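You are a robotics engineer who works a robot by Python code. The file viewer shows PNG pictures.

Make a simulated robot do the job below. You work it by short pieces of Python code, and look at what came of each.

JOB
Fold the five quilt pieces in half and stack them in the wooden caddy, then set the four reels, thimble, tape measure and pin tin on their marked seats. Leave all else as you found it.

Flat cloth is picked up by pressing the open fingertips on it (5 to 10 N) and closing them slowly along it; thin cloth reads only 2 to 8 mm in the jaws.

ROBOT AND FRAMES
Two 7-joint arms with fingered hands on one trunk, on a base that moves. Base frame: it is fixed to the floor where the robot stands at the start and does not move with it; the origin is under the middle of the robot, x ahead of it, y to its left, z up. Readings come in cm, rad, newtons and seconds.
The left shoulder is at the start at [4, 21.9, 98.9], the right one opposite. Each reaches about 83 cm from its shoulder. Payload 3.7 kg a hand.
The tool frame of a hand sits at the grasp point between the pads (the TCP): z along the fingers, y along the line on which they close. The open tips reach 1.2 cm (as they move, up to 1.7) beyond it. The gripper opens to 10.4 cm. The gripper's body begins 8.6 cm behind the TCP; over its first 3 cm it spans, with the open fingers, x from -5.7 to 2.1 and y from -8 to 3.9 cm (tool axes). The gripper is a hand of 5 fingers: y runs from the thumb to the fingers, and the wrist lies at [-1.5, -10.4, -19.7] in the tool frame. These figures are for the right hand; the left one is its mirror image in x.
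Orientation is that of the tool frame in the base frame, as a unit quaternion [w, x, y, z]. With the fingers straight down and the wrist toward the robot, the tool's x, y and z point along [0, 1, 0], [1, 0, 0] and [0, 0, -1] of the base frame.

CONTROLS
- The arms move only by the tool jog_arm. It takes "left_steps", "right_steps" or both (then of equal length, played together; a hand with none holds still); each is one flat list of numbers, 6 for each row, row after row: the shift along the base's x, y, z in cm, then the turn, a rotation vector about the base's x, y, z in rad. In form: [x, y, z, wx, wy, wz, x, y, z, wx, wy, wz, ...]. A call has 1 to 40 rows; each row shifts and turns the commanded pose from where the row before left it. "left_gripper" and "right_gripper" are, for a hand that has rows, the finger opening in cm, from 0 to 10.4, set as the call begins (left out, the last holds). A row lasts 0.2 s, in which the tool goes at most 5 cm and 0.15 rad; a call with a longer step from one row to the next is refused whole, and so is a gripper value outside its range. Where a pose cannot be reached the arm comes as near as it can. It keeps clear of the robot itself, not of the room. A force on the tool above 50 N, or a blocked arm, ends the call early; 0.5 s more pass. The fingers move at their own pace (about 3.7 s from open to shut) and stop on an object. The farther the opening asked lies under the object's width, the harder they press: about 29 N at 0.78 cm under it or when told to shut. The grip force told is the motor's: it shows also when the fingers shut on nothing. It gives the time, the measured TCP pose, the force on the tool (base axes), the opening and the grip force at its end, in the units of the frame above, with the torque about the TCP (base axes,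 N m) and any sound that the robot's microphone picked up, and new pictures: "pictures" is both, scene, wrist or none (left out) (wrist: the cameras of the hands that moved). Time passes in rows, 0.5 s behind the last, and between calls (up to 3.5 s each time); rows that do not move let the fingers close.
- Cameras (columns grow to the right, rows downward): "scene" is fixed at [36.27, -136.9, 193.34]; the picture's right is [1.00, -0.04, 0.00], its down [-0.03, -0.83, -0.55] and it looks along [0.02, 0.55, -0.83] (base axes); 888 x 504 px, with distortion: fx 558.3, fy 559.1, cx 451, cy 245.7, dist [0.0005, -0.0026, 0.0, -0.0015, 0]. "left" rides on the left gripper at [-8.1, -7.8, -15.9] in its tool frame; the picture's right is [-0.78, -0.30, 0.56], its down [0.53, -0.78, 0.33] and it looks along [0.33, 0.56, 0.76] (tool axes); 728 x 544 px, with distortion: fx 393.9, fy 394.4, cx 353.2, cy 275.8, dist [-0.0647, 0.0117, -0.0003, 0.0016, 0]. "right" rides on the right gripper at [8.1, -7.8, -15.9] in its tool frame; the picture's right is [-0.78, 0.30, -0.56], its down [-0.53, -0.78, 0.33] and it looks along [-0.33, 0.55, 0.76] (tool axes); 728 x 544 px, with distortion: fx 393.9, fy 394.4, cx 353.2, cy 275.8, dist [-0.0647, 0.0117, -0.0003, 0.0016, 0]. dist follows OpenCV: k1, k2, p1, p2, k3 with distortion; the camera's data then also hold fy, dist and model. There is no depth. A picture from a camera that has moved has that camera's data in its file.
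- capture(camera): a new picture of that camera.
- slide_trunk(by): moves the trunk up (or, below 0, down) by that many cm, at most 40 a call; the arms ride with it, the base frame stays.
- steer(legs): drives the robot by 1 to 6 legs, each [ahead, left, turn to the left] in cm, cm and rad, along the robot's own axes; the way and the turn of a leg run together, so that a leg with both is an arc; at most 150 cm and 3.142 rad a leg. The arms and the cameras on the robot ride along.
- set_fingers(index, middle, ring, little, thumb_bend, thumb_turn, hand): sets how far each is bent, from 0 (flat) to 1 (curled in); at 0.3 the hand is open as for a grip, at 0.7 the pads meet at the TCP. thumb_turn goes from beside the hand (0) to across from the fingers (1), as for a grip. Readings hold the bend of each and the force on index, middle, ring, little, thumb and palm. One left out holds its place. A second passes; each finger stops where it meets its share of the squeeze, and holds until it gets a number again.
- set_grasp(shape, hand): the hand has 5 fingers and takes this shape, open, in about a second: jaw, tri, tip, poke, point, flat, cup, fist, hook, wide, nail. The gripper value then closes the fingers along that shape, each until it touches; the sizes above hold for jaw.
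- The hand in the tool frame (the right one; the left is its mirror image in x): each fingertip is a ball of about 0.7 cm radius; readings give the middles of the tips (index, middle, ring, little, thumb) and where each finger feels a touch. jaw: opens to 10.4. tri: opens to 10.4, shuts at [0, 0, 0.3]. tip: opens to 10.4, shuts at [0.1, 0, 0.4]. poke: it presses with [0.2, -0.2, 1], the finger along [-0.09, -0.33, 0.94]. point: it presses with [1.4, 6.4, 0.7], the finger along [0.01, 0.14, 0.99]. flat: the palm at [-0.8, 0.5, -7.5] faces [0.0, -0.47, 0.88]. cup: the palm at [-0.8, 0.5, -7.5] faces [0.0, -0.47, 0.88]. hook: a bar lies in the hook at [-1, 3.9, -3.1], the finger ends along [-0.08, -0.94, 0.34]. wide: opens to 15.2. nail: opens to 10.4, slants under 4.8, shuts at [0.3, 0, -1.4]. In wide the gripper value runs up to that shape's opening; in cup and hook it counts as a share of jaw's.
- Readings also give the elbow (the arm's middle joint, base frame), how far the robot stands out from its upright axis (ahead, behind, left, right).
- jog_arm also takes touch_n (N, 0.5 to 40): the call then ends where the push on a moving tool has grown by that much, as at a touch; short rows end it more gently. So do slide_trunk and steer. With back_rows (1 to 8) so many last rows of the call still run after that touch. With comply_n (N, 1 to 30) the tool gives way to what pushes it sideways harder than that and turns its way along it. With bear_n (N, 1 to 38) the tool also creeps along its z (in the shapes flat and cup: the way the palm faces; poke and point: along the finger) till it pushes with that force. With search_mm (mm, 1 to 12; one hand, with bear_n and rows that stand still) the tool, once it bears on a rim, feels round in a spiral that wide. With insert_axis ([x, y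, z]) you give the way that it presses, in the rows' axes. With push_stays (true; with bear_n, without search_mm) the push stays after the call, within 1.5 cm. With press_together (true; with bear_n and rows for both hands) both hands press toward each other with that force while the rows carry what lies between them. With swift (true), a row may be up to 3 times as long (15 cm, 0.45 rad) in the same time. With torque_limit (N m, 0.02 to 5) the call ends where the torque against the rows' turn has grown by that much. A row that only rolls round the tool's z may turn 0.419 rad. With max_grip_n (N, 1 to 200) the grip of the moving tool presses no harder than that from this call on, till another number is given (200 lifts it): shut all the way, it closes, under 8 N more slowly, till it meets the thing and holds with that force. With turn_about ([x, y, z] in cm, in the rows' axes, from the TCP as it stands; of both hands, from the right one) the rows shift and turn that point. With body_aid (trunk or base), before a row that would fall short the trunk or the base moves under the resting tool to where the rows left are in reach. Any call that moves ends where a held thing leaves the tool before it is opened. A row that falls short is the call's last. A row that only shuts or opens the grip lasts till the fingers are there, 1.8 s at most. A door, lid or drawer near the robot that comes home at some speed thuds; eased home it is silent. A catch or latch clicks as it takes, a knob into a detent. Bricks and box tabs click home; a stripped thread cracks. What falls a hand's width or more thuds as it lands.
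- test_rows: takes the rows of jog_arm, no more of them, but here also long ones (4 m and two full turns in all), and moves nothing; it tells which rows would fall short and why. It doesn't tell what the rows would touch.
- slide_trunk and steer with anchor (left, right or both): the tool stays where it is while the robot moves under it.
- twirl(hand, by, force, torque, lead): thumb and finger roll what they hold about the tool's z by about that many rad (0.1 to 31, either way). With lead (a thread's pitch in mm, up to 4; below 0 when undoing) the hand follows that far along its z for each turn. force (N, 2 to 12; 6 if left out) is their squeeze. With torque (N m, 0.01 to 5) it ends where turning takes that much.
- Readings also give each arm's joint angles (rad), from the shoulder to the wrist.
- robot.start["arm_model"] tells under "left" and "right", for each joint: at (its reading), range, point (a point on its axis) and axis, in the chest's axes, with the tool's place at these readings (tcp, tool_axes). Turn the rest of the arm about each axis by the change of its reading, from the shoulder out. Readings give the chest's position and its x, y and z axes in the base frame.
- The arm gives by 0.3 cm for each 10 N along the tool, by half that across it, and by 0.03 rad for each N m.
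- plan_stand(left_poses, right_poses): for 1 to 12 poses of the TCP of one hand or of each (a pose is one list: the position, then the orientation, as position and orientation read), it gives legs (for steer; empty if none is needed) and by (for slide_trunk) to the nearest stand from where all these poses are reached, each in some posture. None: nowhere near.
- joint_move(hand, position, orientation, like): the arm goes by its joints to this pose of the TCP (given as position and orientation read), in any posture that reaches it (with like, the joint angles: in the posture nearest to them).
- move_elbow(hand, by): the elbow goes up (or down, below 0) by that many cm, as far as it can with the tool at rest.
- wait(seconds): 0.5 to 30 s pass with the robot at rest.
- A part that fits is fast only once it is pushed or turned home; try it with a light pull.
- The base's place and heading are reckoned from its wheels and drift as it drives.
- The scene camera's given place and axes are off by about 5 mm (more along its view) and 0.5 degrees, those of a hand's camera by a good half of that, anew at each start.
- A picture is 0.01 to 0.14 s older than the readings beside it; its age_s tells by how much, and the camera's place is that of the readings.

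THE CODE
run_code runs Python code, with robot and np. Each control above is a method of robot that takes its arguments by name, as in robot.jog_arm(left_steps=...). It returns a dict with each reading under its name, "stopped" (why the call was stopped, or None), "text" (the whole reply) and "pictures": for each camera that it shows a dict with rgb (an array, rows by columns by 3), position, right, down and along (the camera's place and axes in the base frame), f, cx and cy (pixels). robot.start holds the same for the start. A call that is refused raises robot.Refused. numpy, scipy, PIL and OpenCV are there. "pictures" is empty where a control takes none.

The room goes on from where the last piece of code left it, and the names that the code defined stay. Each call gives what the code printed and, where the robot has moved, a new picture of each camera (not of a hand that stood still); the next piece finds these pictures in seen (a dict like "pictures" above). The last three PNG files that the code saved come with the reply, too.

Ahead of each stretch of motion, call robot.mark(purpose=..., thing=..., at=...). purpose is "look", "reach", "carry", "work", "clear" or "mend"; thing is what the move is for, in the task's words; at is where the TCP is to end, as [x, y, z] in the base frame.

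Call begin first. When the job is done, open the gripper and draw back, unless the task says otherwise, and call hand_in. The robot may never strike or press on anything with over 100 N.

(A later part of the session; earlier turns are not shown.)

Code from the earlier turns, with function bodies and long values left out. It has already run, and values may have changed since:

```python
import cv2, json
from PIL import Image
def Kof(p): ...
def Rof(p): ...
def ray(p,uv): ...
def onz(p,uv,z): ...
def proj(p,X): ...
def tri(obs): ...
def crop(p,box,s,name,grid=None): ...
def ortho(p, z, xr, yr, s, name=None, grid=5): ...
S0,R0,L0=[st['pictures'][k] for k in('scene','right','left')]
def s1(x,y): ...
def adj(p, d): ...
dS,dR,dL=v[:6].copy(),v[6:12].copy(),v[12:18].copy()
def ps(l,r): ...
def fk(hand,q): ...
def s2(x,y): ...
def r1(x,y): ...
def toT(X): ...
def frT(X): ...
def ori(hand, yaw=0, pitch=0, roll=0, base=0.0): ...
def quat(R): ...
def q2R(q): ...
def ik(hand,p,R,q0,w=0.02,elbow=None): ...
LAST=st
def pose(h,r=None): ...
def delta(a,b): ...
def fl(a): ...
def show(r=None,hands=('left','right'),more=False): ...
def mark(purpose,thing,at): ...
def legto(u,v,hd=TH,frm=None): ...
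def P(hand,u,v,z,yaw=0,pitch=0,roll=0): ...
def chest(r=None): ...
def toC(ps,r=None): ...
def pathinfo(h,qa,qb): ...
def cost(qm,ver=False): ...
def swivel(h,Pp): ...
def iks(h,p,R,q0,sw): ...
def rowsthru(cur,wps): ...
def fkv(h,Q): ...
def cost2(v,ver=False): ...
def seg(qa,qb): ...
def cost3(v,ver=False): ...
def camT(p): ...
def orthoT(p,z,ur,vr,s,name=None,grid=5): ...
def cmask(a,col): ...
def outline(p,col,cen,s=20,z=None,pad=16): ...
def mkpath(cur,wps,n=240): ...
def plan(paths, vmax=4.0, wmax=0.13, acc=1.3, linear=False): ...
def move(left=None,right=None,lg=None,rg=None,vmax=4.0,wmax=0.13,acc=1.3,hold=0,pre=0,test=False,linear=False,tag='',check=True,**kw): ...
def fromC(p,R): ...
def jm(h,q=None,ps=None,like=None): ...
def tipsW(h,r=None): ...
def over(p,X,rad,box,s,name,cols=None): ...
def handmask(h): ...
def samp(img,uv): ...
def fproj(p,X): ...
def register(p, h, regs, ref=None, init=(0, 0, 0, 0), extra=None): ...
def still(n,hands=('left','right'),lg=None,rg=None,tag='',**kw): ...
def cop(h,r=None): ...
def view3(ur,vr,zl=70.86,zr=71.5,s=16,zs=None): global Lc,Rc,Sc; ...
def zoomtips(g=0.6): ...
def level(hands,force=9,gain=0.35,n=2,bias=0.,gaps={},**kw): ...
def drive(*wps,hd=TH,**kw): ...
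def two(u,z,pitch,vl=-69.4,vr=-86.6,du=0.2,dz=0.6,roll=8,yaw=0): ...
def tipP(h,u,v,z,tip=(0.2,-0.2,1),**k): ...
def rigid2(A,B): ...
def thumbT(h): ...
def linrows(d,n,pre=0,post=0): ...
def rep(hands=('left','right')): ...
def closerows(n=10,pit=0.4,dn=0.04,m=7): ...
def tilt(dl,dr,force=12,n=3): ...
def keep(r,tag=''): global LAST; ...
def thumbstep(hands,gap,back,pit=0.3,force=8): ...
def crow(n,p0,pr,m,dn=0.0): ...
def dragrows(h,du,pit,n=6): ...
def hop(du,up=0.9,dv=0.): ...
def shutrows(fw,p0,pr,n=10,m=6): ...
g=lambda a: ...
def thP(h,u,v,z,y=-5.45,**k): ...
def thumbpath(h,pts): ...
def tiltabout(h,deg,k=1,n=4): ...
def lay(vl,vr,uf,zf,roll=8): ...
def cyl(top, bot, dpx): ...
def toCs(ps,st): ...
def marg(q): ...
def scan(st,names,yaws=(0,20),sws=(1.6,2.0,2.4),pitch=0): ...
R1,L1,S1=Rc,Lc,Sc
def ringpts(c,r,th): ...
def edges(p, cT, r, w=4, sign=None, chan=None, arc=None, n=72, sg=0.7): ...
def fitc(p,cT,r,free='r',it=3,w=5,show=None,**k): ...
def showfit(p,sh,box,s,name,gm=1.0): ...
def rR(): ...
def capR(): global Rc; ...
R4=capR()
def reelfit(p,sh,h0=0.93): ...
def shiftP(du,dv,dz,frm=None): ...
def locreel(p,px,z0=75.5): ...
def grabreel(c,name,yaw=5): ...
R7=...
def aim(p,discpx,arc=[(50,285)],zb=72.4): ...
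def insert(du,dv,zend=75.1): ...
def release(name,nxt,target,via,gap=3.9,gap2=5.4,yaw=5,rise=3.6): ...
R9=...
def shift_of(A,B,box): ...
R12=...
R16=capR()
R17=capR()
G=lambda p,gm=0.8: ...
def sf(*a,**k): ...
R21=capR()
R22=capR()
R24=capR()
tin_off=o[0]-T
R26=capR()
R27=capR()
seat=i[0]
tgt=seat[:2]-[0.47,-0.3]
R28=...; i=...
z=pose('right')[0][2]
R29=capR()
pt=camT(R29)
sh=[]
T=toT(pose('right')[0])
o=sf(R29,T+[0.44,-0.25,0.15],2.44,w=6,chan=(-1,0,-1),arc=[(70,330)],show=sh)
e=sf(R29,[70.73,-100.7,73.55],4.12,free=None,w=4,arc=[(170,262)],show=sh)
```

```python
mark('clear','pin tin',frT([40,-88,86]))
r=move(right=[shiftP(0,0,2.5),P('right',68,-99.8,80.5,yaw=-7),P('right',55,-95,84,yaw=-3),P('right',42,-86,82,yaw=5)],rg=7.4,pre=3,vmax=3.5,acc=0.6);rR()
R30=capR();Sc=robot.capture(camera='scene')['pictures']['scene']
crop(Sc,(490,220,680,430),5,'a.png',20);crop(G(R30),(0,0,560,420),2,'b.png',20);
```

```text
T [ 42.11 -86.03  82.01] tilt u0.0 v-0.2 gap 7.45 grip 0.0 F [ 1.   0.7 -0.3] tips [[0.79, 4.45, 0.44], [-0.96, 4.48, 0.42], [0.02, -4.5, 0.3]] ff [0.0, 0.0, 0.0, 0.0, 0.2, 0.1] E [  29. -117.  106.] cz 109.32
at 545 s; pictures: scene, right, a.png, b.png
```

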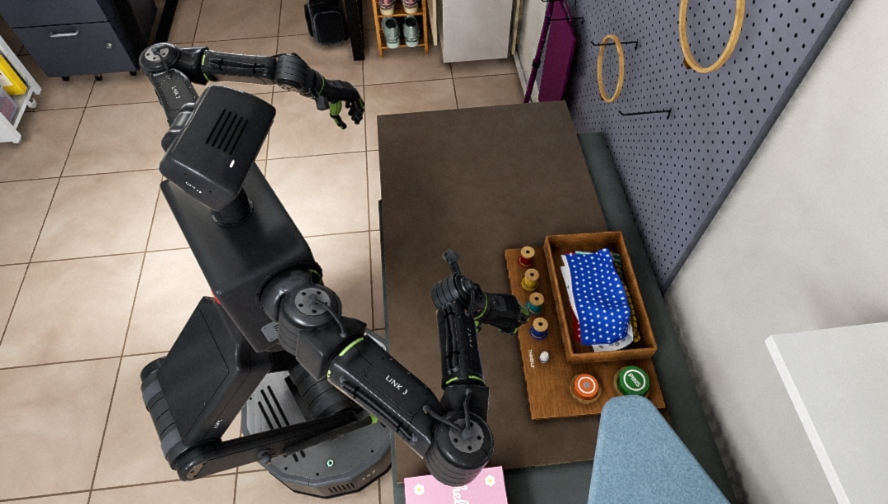

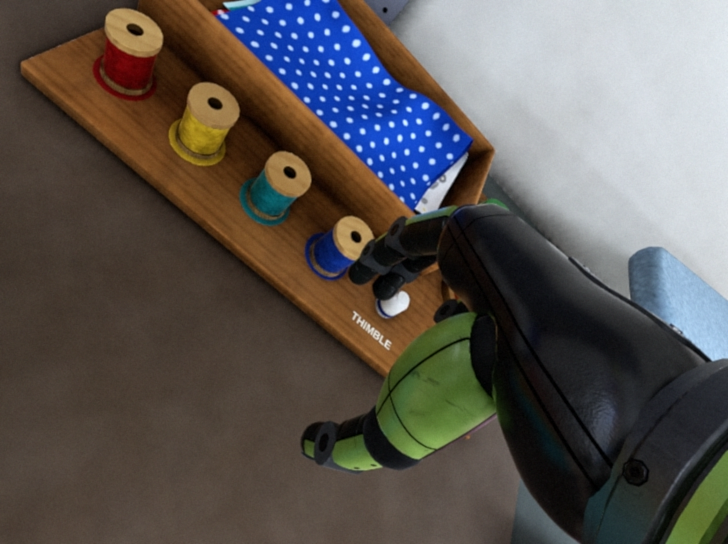

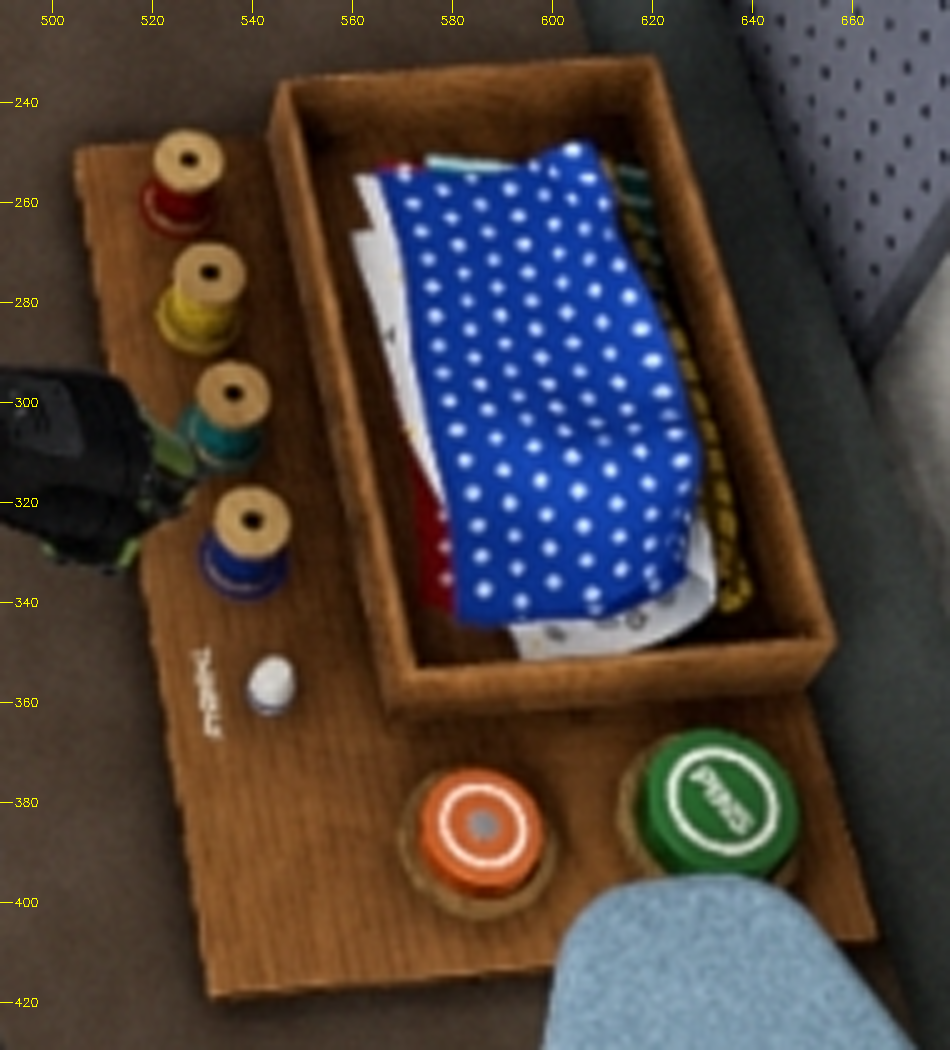

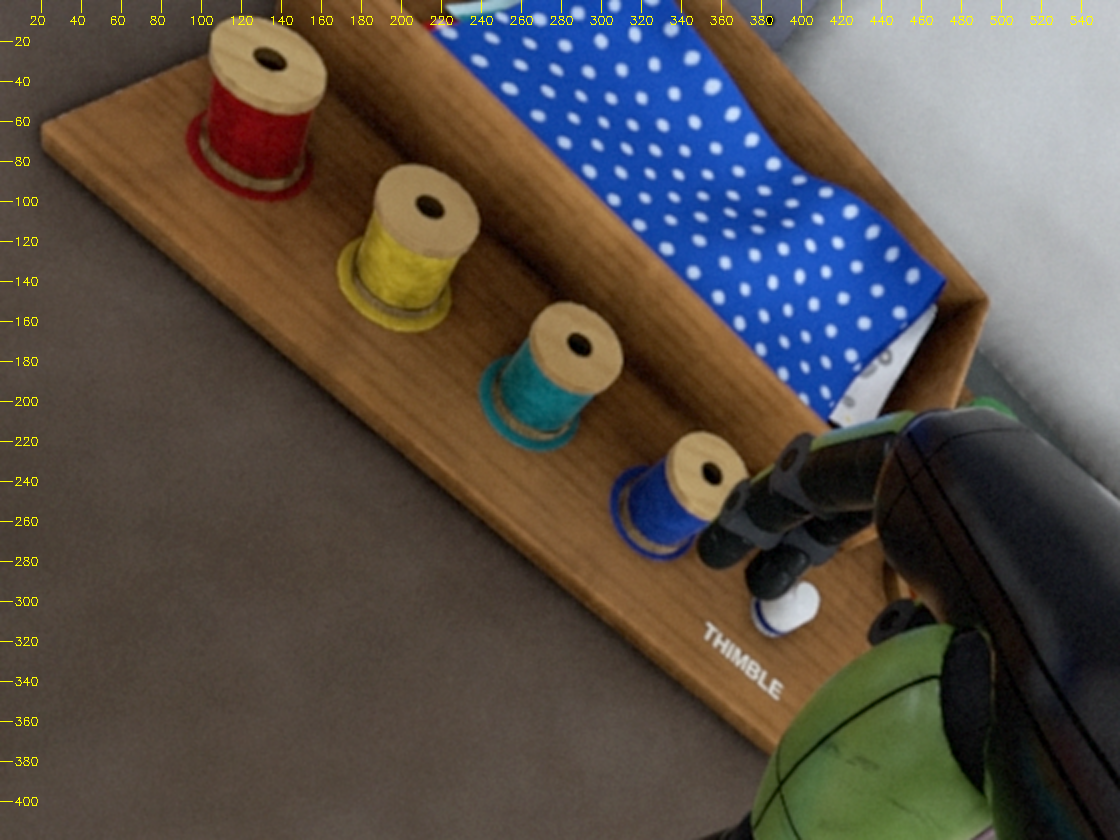

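```python
def dots(p):
    im=p['rgb'].astype(float);b=(im[...,2]>1.8*im[...,0]+15)&(im[...,2]>im[...,1]+25)
    m=cv2.morphologyEx(b.astype('u1'),cv2.MORPH_CLOSE,np.ones((19,19),'u1'));n,l,st,_=cv2.connectedComponentsWithStats(m);m=l==1+np.argmax(st[1:,4])
    w=(m&(im[...,0]>0.6*im[...,2])&(im[...,2]>95)).astype('u1');n,l,st,c=cv2.connectedComponentsWithStats(w);return c[1:][(st[1:,4]>6)&(st[1:,4]<400)]
views=[R9,R12,R16,R7,R1];Ds=[dots(p) for p in views];print([len(d) for d in Ds])
out=[]
for q in Ds[1]:
    best=None
    for zz in np.arange(73,81,0.05):
        X=onz(views[1],q,zz);e=[np.min(np.linalg.norm(D-proj(p,X),axis=1)) for p,D in zip(views,Ds) if p is not views[1]]
        s=np.sort(e)[:2].mean()
        if best is None or s<best[0]: best=(s,X)
    if best[0]<2.5: out.append(toT(best[1]))
out=np.array(out);print(len(out))
for v0 in range(-92,-64,4):
    print(v0,[ (np.round(np.median(out[(out[:,1]>=v0)&(out[:,1]<v0+4)&(out[:,0]>=u0)&(out[:,0]<u0+3)][:,2]),1) if ((out[:,1]>=v0)&(out[:,1]<v0+4)&(out[:,0]>=u0)&(out[:,0]<u0+3)).any() else None) for u0 in(62,65,68,71)])
X,res=tri([(R9,(355,29)),(R7,(412,97)),(R4,(445,161))]);print('rim corner',toT(X),res)
d=np.abs(cv2.GaussianBlur(Sc['rgb'].astype('f4'),(0,0),1)-cv2.GaussianBlur(S0['rgb'].astype('f4'),(0,0),1)).max(2)
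Image.fromarray(np.vstack([S0['rgb'],np.repeat(np.clip(d*4,0,255).astype('u1')[...,None],3,2)])).save('a.png')
```

```text
[56, 92, 74, 24, 52]
37
-92 [None, None, np.float64(75.1), np.float64(77.9)]
-88 [np.float64(73.7), np.float64(74.1), np.float64(75.5), np.float64(76.9)]
-84 [np.float64(74.2), np.float64(74.7), np.float64(75.1), np.float64(76.0)]
-80 [np.float64(74.0), np.float64(74.2), np.float64(74.4), np.float64(74.9)]
-76 [None, None, None, None]
-72 [None, None, None, None]
-68 [None, None, None, None]
rim corner [ 79.19 -63.47  76.78] [0.35 0.05 0.37]
at 545 s; pictures: a.png
```

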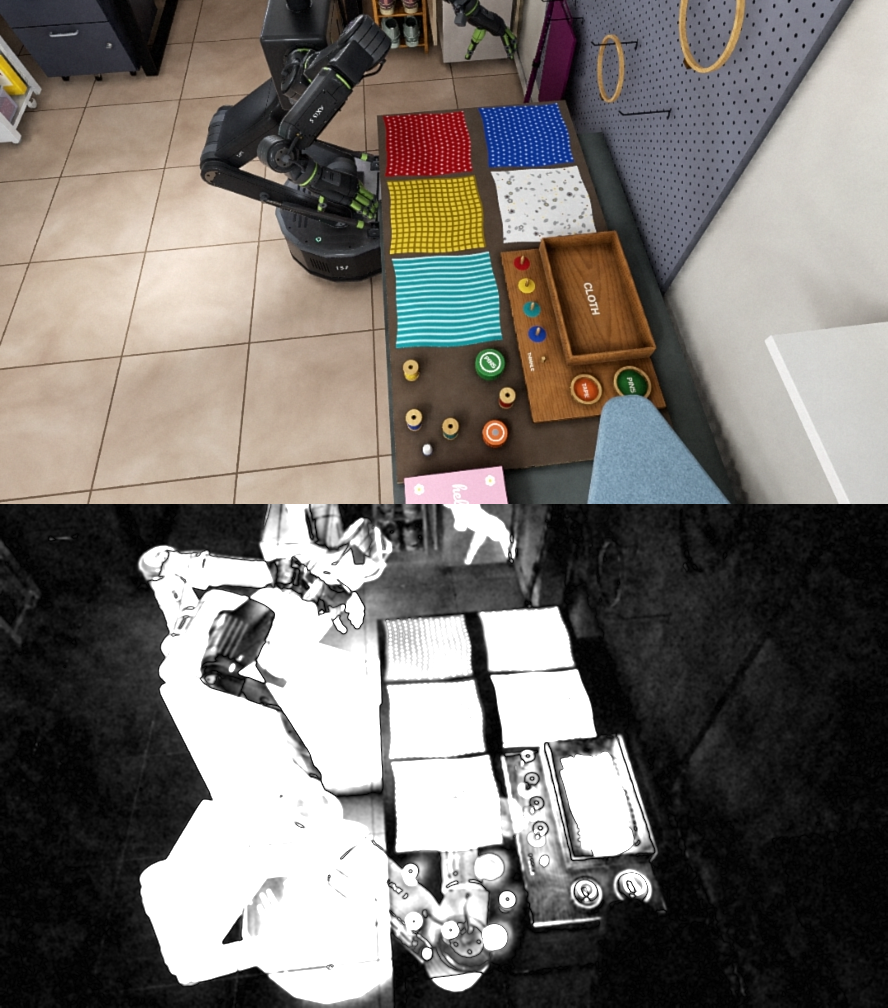

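```python
X,res=tri([(R9,(370,84)),(R7,(428,155)),(R12,(296,2))]);print('blue far-left',toT(X),res)
X,res=tri([(R16,(433,128)),(R1,(369,53)),(R24,(446,49)),(R17,(470,100))]);print('blue far-right',toT(X),res)
X,res=tri([(R16,(461,146)),(R1,(407,75)),(R24,(472,68)),(R17,(491,125))]);print('rim far-right',toT(X),res)
X,res=tri([(R16,(351,225)),(R21,(162,250)),(R22,(180,214))]);print('blue near-right',toT(X),res)
for n,box in[('box',(402,470,440,500)),('iron',(595,400,700,470))]: print(n,shift_of(S0,Sc,(box[0],box[1],box[2],min(box[3],494))))
```

```text
blue far-left [ 73.61 -68.62  77.97] [0.05 0.27 0.24]
blue far-right [ 70.07 -91.08  79.78] [0.11 0.07 0.12 0.03]
rim far-right [ 75.84 -95.43  77.94] [0.12 0.14 0.06 0.11]
blue near-right [ 61.03 -90.56  75.32] [0.18 0.03 0.15]
box (array([-0.5 ,  0.17]), 0.93)
iron (array([0., 0.]), 1.0)
at 545 s; pictures: none, as the robot has not moved
```

```python
a=crop(G(R22,0.65),(60,0,400,260),2,'a.png',20);b=crop(G(R28,0.65),(0,90,340,480),2,'a.png',20);c=crop(G(R30,0.65),(200,0,520,260),2,'a.png',20)
H=780;pad=lambda x:np.vstack([x,np.zeros((H-x.shape[0],x.shape[1],3),'u1')])
Image.fromarray(np.hstack([pad(a),pad(b)])).save('a.png')
a=crop(G(R24,0.65),(250,0,500,200),3,'b.png',20);b=crop(G(R9,0.65),(230,20,480,220),3,'b.png',20);Image.fromarray(np.hstack([a,b])).save('b.png')
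X,res=tri([(R28,(170,252)),(R29,(187,200)),(R27,(328,38))]);print('blue corner',toT(X),res)
X,res=tri([(R28,(193,250)),(R29,(215,205)),(R27,(333,59))]);print('white corner',toT(X),res)
X,res=tri([(R28,(279,209)),(R29,(315,164)),(R27,(377,55))]);print('rim corner',toT(X),res)
X,res=tri([(R28,(134,430)),(R29,(138,430)),(R27,(290,163))]);print('white near corner',toT(X),res)
```

```text
blue corner [ 70.92 -90.9   79.52] [0.12 0.13 0.19]
white corner [ 72.48 -91.88  77.54] [0.05 0.04 0.05]
rim corner [ 76.94 -94.95  77.82] [0.05 0.06 0.05]
white near corner [ 64.54 -93.18  73.35] [0.02 0.09 0.11]
at 545 s; pictures: a.png, b.png
```

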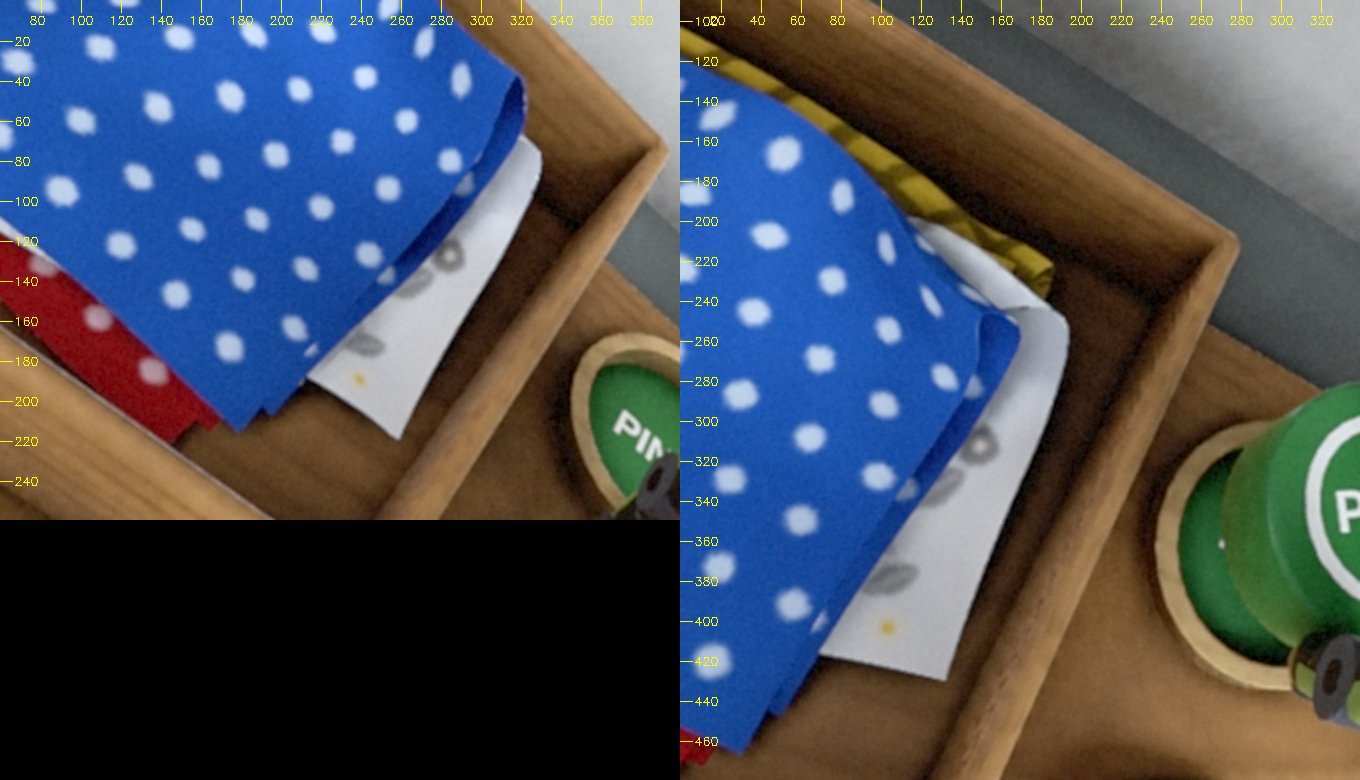

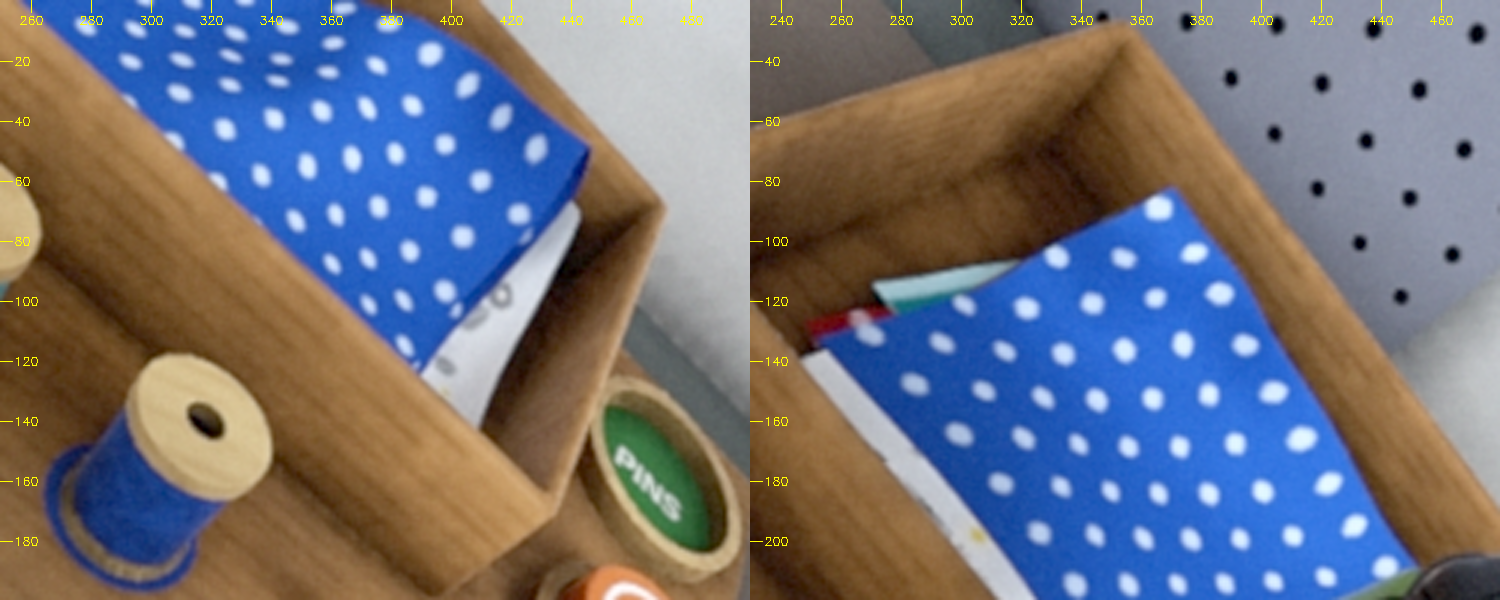

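```python
mark('work','stack of quilt pieces',frT([70.2,-88.6,75]))
Kp=dict(yaw=3,pitch=6)
r=move(right=[P('right',58,-87.5,83,yaw=4,pitch=3),P('right',68.5,-88.5,83,**Kp),P('right',70.0,-88.6,81.3,**Kp)],rg=2.4,vmax=3.6,acc=0.7,hold=1);rR()
R31=capR()
r=move(right=[P('right',70.4,-88.6,74.2,**Kp)],vmax=0.5,acc=0.25,touch_n=4);rR()
R32=capR()
a=crop(G(R31,0.7),(150,170,470,490),2,'a.png',20);b=crop(G(R32,0.7),(150,170,470,490),2,'a.png',20);Image.fromarray(np.hstack([a,b])).save('a.png')
```

```text
T [ 69.98 -88.63  81.23] tilt u5.7 v0.7 gap 2.38 grip 0.1 F [0.6 0.9 0. ] tips [[0.8, 1.88, 0.36], [-0.86, 1.86, 0.38], [0.05, -2.0, 0.28]] ff [0.0, 0.1, 0.0, 0.0, 0.1, 0.1] E [  35. -109.  104.] cz 109.26
  !! stopped in row 16 (right hand): the force on the tool changed by as much as was asked; the commanded pose now lies on the row's line, as far along as the tool got
STOPPED stopped in row 16 (right hand): the force on the tool changed by as much as was asked; the commanded pose now lies on the row's line, as far along as the tool got
T [ 70.41 -88.61  75.  ] tilt u6.1 v0.2 gap 2.46 grip 0.1 F [0.8 0.8 1.9] tips [[0.84, 1.86, 0.25], [-0.86, 1.86, 0.38], [0.05, -2.0, 0.28]] ff [0.0, 0.0, 0.1, 0.1, 0.0, 0.0] E [  35. -107.  102.] cz 109.3
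at 553 s; pictures: scene, right, a.png
```

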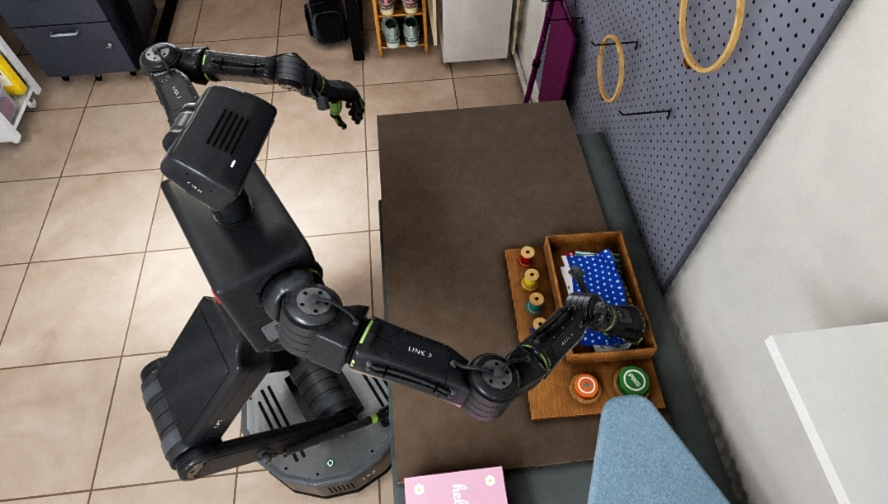

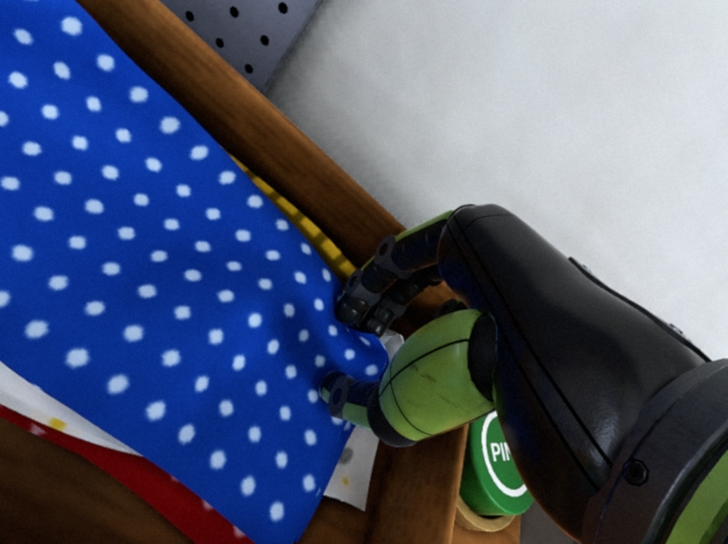

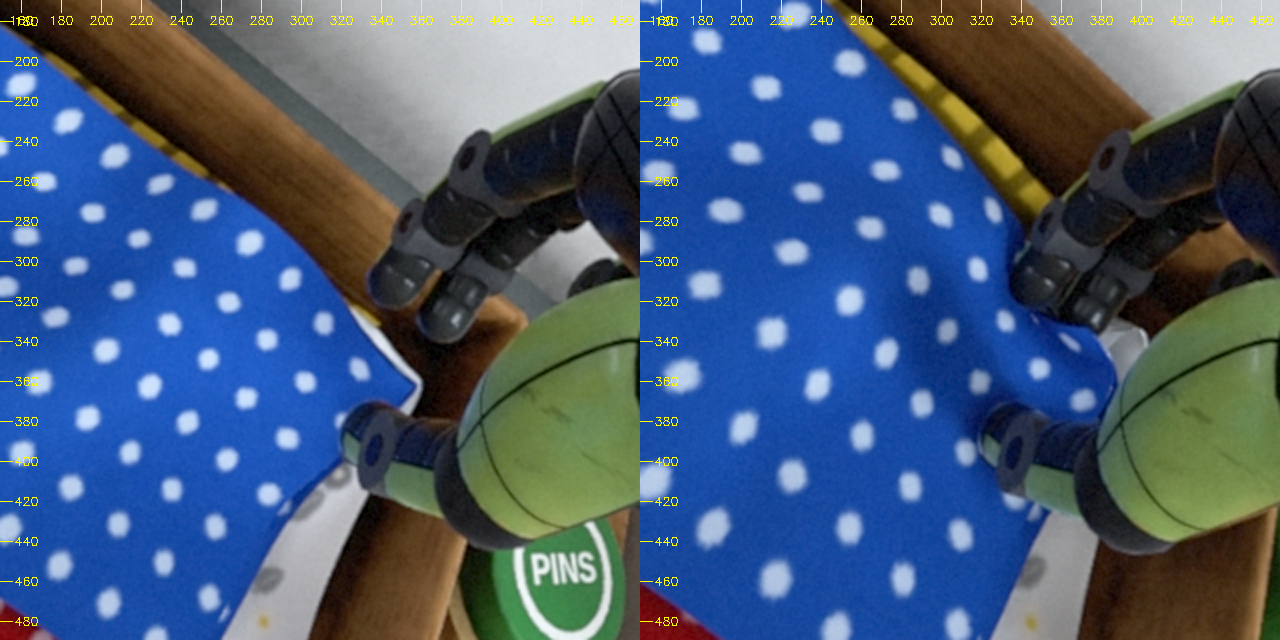

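```python
mark('clear','stack of quilt pieces',frT([66,-86,82]))
r=move(right=[P('right',70.5,-88.6,78.5,**Kp),P('right',69.5,-87.5,81.5,**Kp)],vmax=1.6,acc=0.45);rR()
R33=capR();Sc2=robot.capture(camera='scene')['pictures']['scene']
a=crop(G(R31,0.7),(100,150,470,520),2,'a.png',20);b=crop(G(R33,0.7),(100,150,470,520),2,'a.png',20);Image.fromarray(np.hstack([a,b])).save('a.png')
crop(Sc2,(540,220,680,380),5,'b.png',20);
```

```text
T [ 69.41 -87.52  81.36] tilt u6.1 v0.0 gap 2.46 grip 0.0 F [0.3 0.6 0. ] tips [[0.84, 1.86, 0.25], [-0.86, 1.86, 0.38], [0.05, -2.0, 0.28]] ff [0.0, 0.0, 0.0, 0.0, 0.0, 0.0] E [  35. -108.  104.] cz 109.3
at 555 s; pictures: scene, right, a.png, b.png
```

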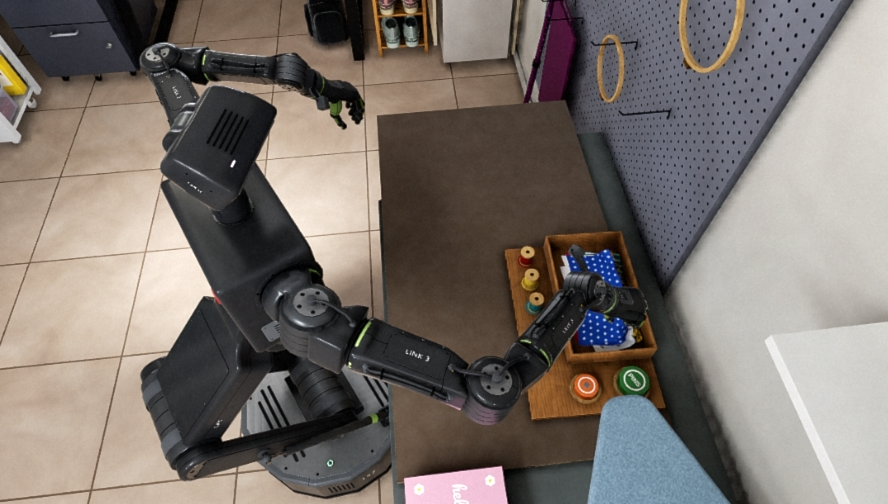

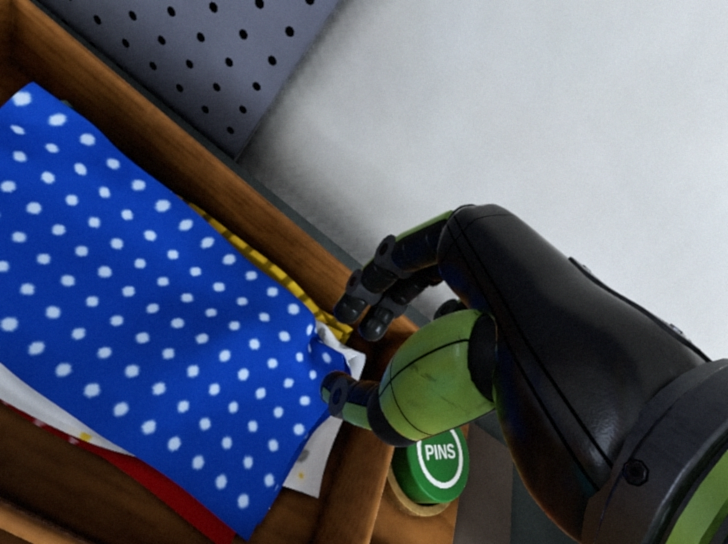

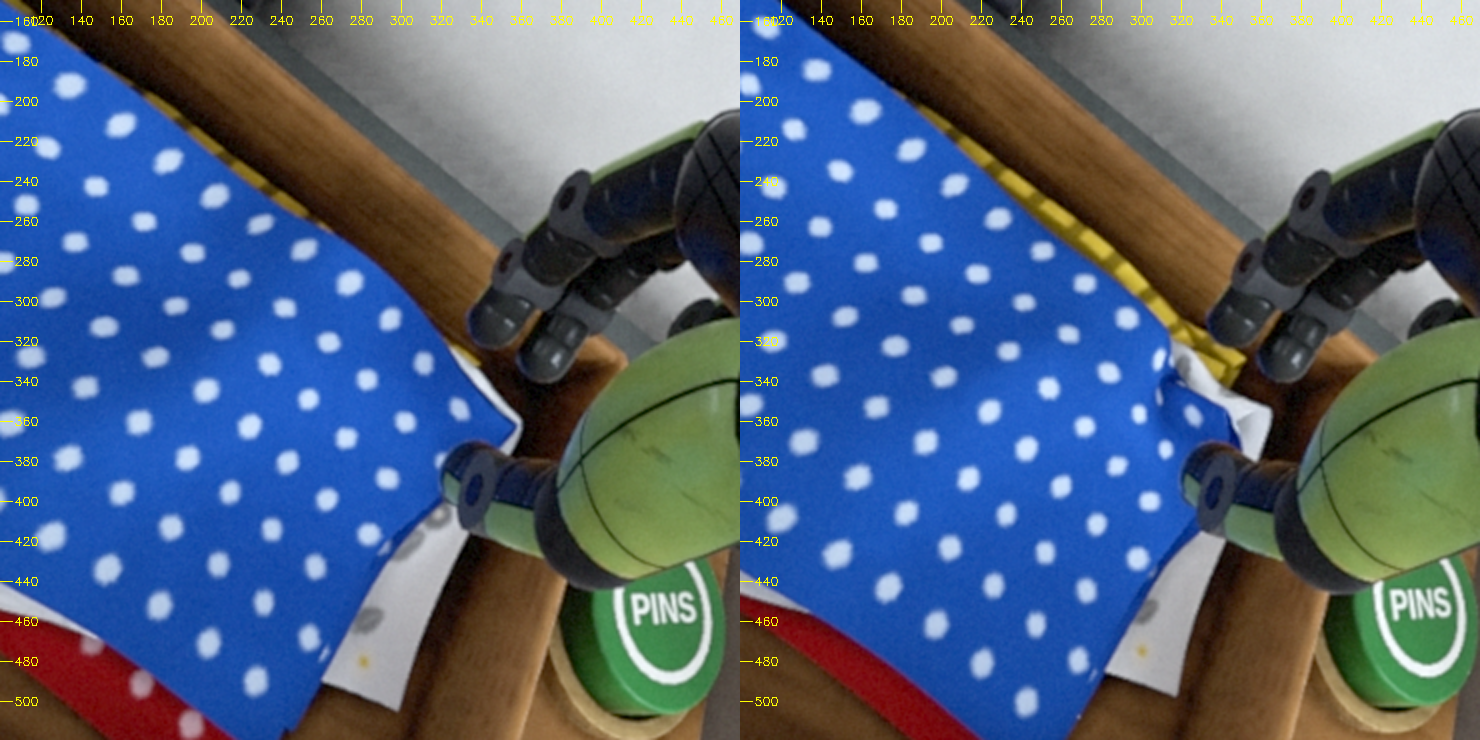

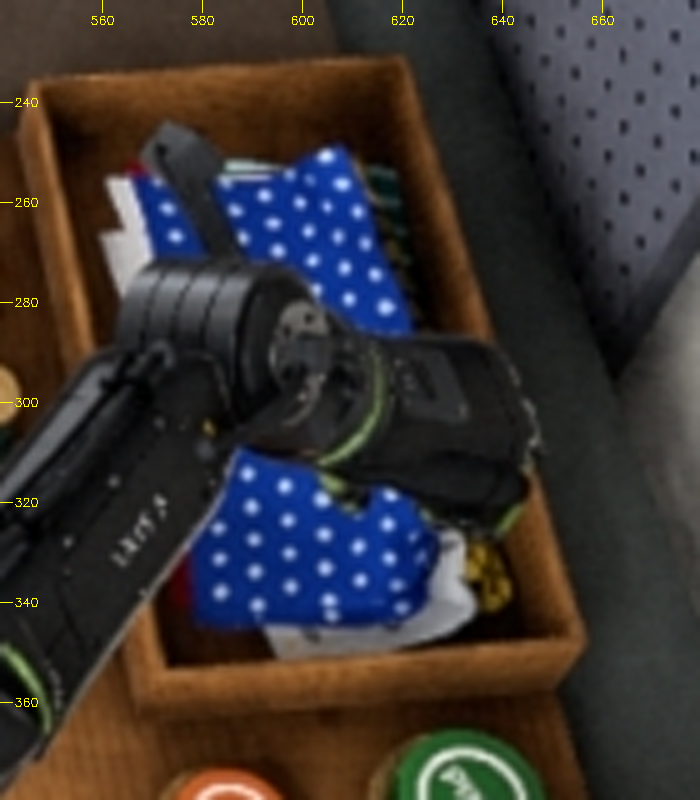

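```python
mark('clear','stack of quilt pieces',frT([39,-88,84]))
r=move(right=[P('right',60,-87.5,84.5,yaw=4,pitch=4),P('right',39.5,-89,83.5,yaw=5,pitch=0)],rg=7.5,vmax=3.8,acc=0.7);rR()
R34=capR();Sc=robot.capture(camera='scene')['pictures']['scene']
crop(Sc,(490,220,680,430),5,'a.png',20)
a=crop(G(R34,0.7),(300,20,520,220),4,'b.png',20);b=crop(G(R33,0.7),(200,260,400,460),4,'b.png',20);Image.fromarray(np.hstack([a,b])).save('b.png')
```

```text
T [ 39.6  -89.02  83.62] tilt u0.2 v0.2 gap 7.45 grip 0.1 F [1.  0.6 0.2] tips [[0.83, 4.33, 0.37], [-0.92, 4.37, 0.44], [-0.04, -4.62, 0.38]] ff [0.0, 0.0, 0.1, 0.0, 0.0, 0.0] E [  25. -120.  108.] cz 109.27
at 558 s; pictures: scene, right, a.png, b.png
```

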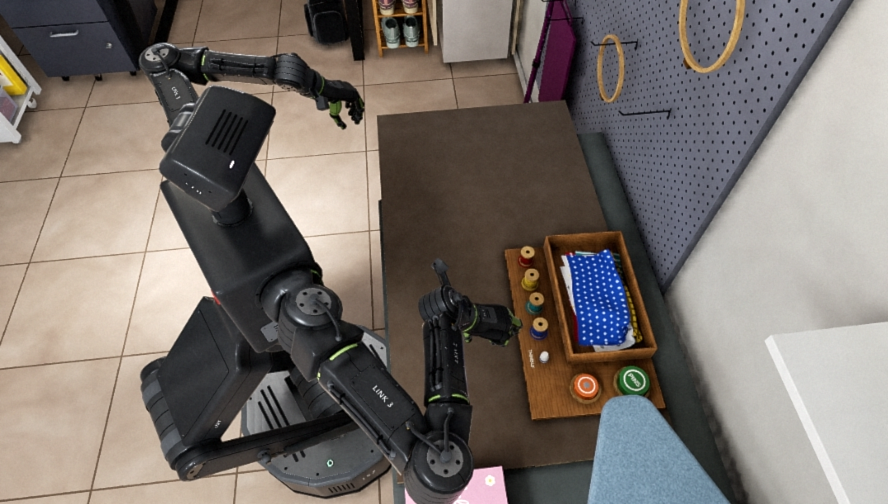

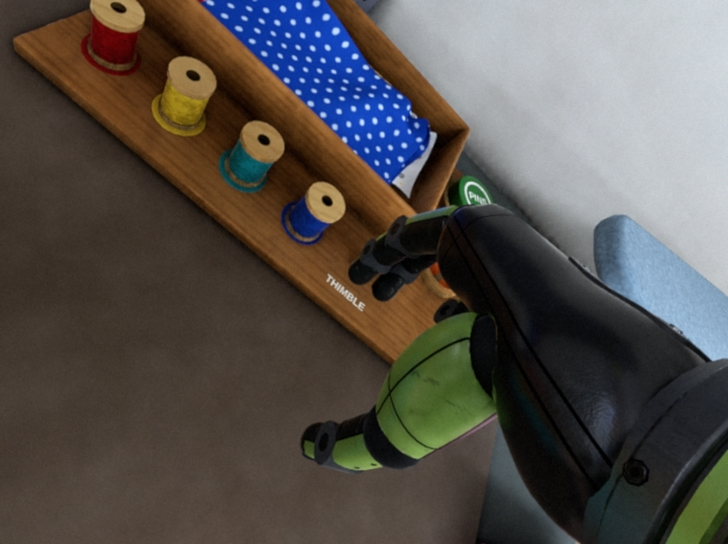

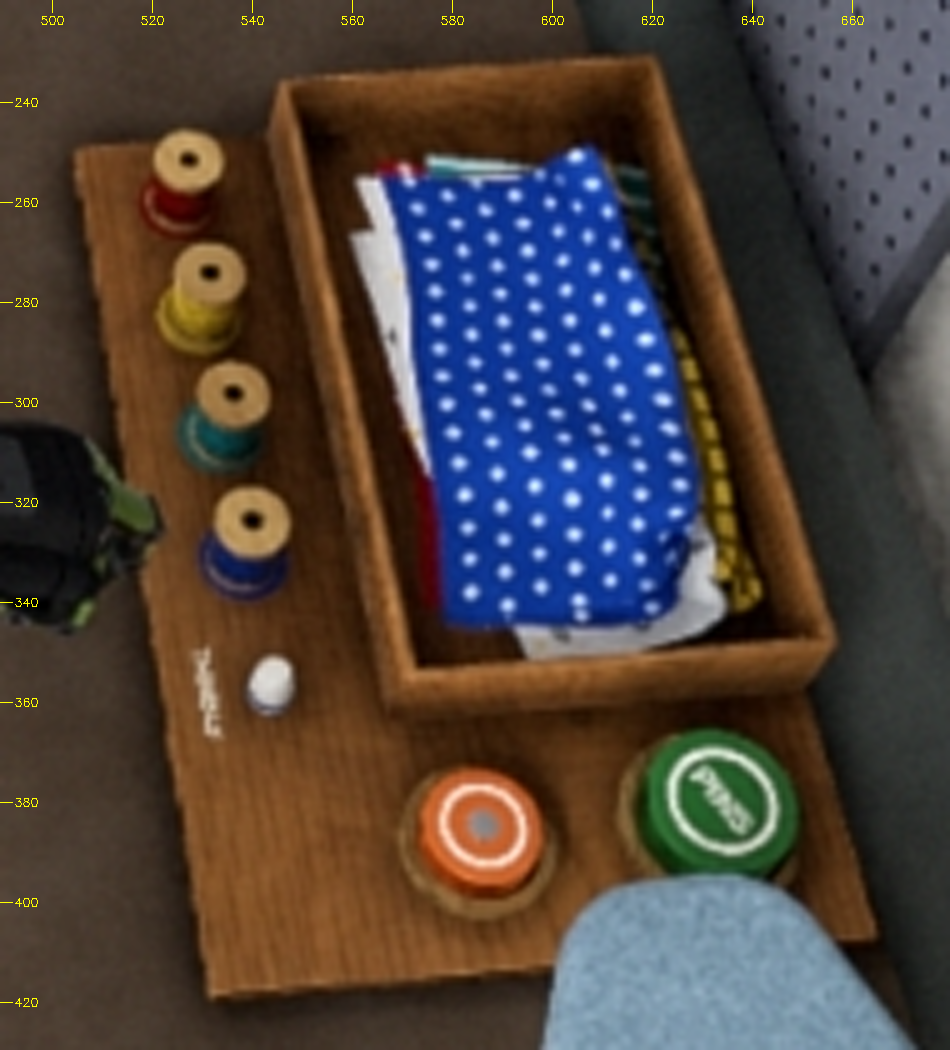

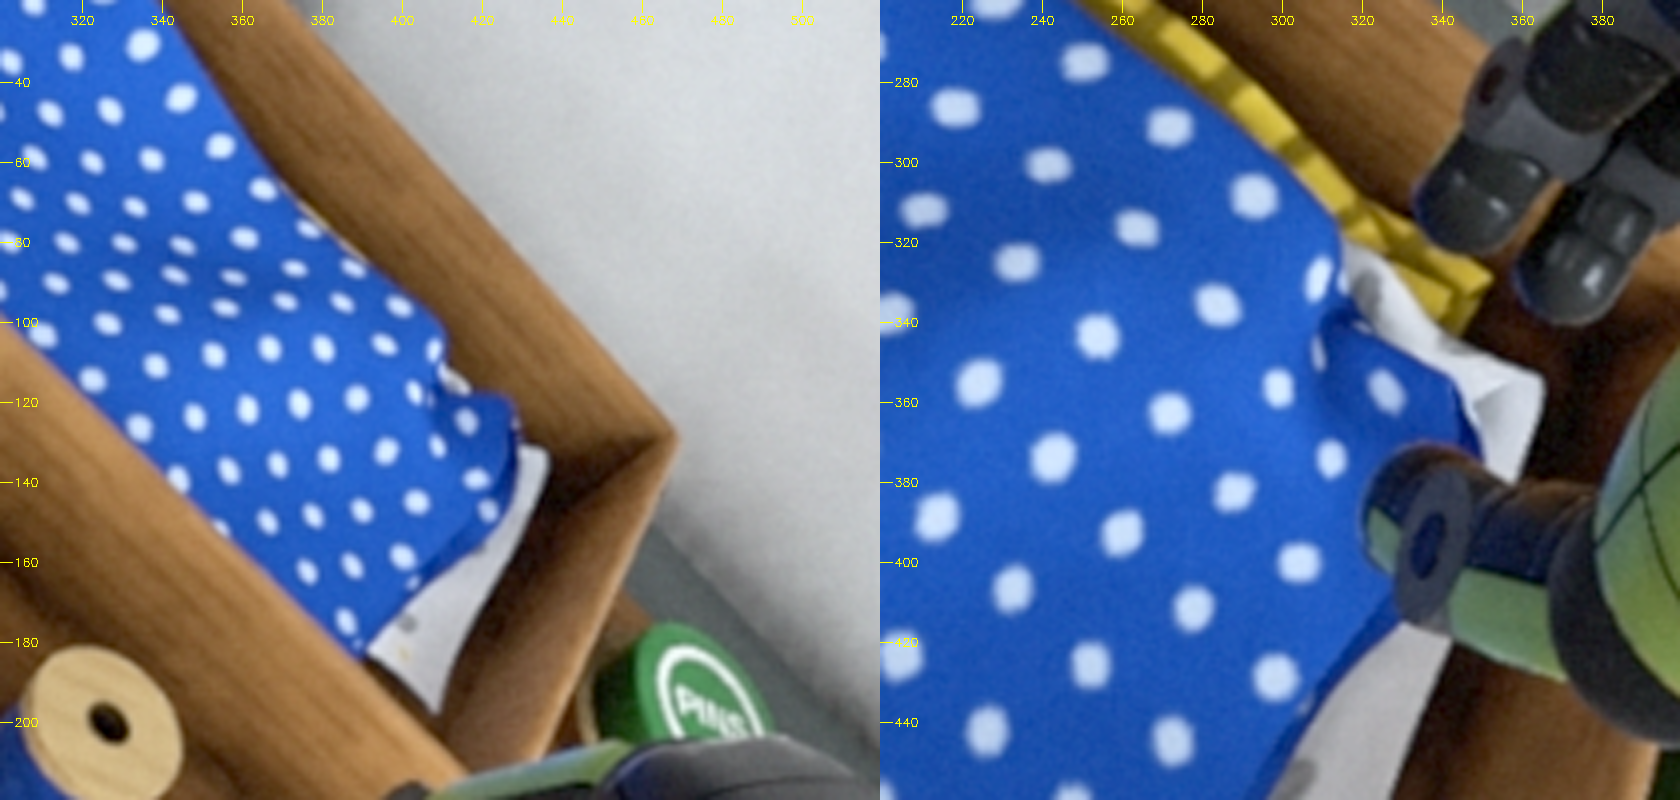

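```python
for n,a,b in[('blue corner',(427,119),(342,352)),('dot',(416,124.5),(326,357)),('dot2',(408,107),(309,329)),('dot3',(399.5,96),(293,308.5)),('white corner',(436,133),(365,354))]:
    X,res=tri([(R34,a),(R33,b)]);print(n,toT(X),res)
X,res=tri([(R34,(469,129)),(R31,(412,332))]);print('rim',toT(X),res)
print(LAST['left_finger_gap'],toT(pose('left')[0]),toT(pose('right')[0]))
```

```text
blue corner [ 71.89 -89.43  77.16] [0.12 0.12]
dot [ 71.71 -89.06  75.88] [0.07 0.07]
dot2 [ 72.5  -87.13  76.26] [0.08 0.08]
dot3 [ 73.21 -85.68  76.08] [0.09 0.09]
white corner [ 73.62 -91.76  75.81] [0.06 0.06]
rim [ 76.63 -94.75  77.57] [0.04 0.04]
2.03 [ 12.61 -29.55  91.31] [ 39.6  -89.02  83.62]
at 558 s; pictures: none, as the robot has not moved
```

```python
a=crop(G(R33,0.7),(0,0,220,220),3,'a.png',20);b=crop(G(R31,0.7),(0,0,220,220),3,'a.png',20);Image.fromarray(np.hstack([a,b])).save('a.png')
Sa_=adj(Sc,dS)
# bring the scene camera into the present told frame by the far-left rim corner and the far-right one
Xr,res=tri([(Sa_,(620.5,230.8)),(R33,(3,-3))]);print('rough rim left',toT(Xr),res)
X,res=tri([(Sa_,(656.3,348.5)),(R31,(412,332))]);print('rim right, scene+hand',toT(X),res)
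X,res=tri([(Sa_,(607.5,248.3)),(R33,(33,82))]);print('blue far-left, scene+hand',toT(X),res)
for a,b in[((605,250.3),(22,98)),((608,256.2),(57,119))]:
    X,res=tri([(Sa_,a),(R33,b)]);print('dot',toT(X),res)
```

```text
rough rim left [ 79.3  -61.44  76.24] [0.03 0.03]
rim right, scene+hand [ 77.13 -94.64  77.68] [0.51 0.51]
blue far-left, scene+hand [ 73.34 -68.25  79.09] [0.16 0.16]
dot [ 73.03 -68.01  77.96] [0.12 0.12]
dot [ 73.36 -69.64  77.8 ] [0.09 0.09]
at 558 s; pictures: a.png
```

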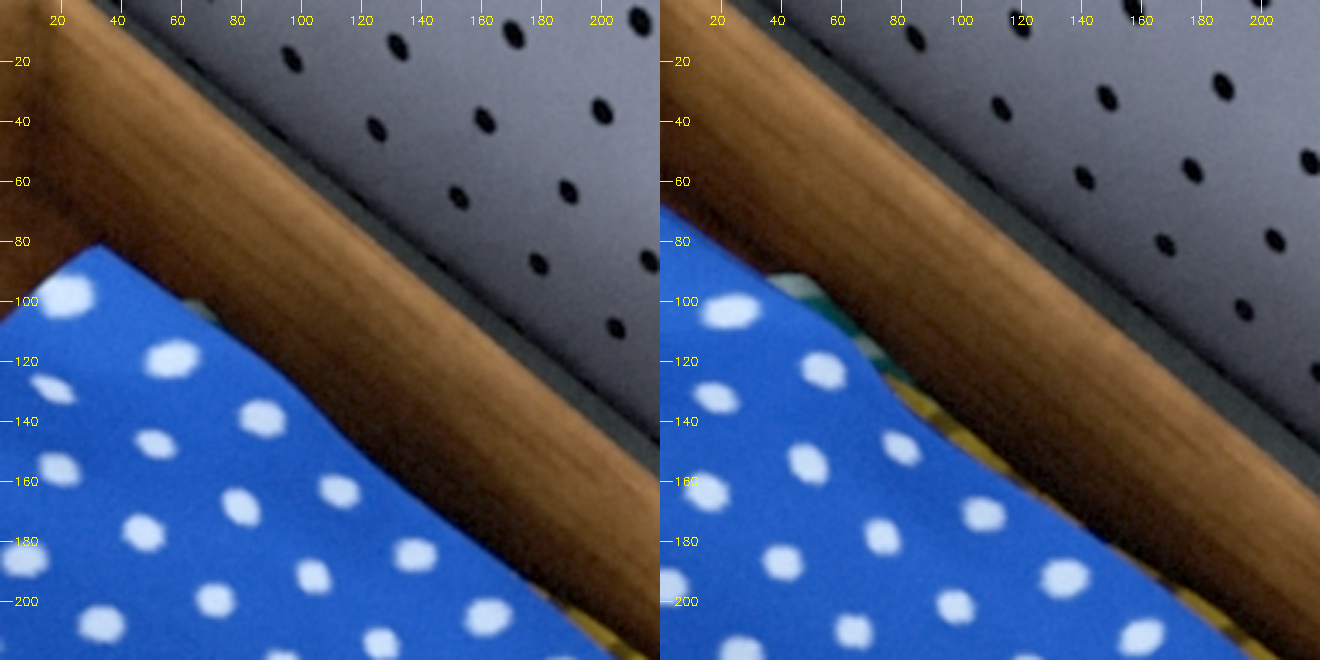

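```python
Kp=dict(yaw=12,pitch=19)
path=[P('right',55,-79,84,yaw=9,pitch=10),P('right',69.5,-71.5,83,**Kp),P('right',72.0,-70.3,80.8,**Kp)]
t=move(right=path+[P('right',72.6,-70.3,74.6,**Kp)],test=True)
if 'short' not in t:
    mark('work','stack of quilt pieces',frT([72.6,-70.3,75.2]))
    r=move(right=path,rg=1.6,vmax=3.6,acc=0.7);rR()
    R35=capR()
    r=move(right=[P('right',72.6,-70.3,74.6,**Kp)],vmax=0.5,acc=0.25,touch_n=3);rR()
    R36=capR()
    mark('clear','stack of quilt pieces',frT([39.5,-84,84]))
    r=move(right=[P('right',72.6,-70.3,78.5,**Kp),P('right',70.5,-70.8,82,**Kp)],vmax=1.8,acc=0.5);rR()
    R37=capR()
    Image.fromarray(np.hstack([crop(G(p,0.7),(200,230,440,500),2,'a.png',20) for p in(R35,R36,R37)])).save('a.png')
```

```text
14 rows: every row is in reach
right fingertips at the last pose, as now bent (base frame): [[81.3, -62.8, 75.6], [81.8, -64.5, 75.6], [75.7, -68.0, 79.6], [75.7, -69.1, 80.1], [73.3, -66.1, 72.8]]
T [ 71.97 -70.25  80.77] tilt u18.1 v3.6 gap 1.44 grip 0.0 F [ 1.1  1.2 -0.3] tips [[0.74, 1.53, 0.33], [-0.93, 1.53, 0.39], [-0.03, -1.63, 0.27]] ff [0.0, 0.1, 0.0, 0.1, 0.0, 0.0] E [ 38. -97. 102.] cz 109.29
  !! stopped in row 14 (right hand): the force on the tool changed by as much as was asked; the commanded pose now lies on the row's line, as far along as the tool got
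STOPPED stopped in row 14 (right hand): the force on the tool changed by as much as was asked; the commanded pose now lies on the row's line, as far along as the tool got
T [ 72.59 -70.29  75.35] tilt u18.1 v4.0 gap 1.6 grip 0.0 F [0.5 0.5 1. ] tips [[0.74, 1.53, 0.33], [-0.93, 1.53, 0.39], [-0.03, -1.63, 0.27]] ff [0.2, 0.0, 0.0, 0.0, 0.0, 0.1] E [ 37. -95.  99.] cz 109.29
T [ 70.43 -70.85  81.96] tilt u18.6 v3.8 gap 1.64 grip 0.1 F [ 0.8  0.9 -0.4] tips [[0.74, 1.53, 0.33], [-0.93, 1.53, 0.39], [-0.03, -1.63, 0.27]] ff [0.1, 0.0, 0.1, 0.0, 0.1, 0.0] E [ 37. -99. 102.] cz 109.29
at 568 s; pictures: scene, right, a.png
```

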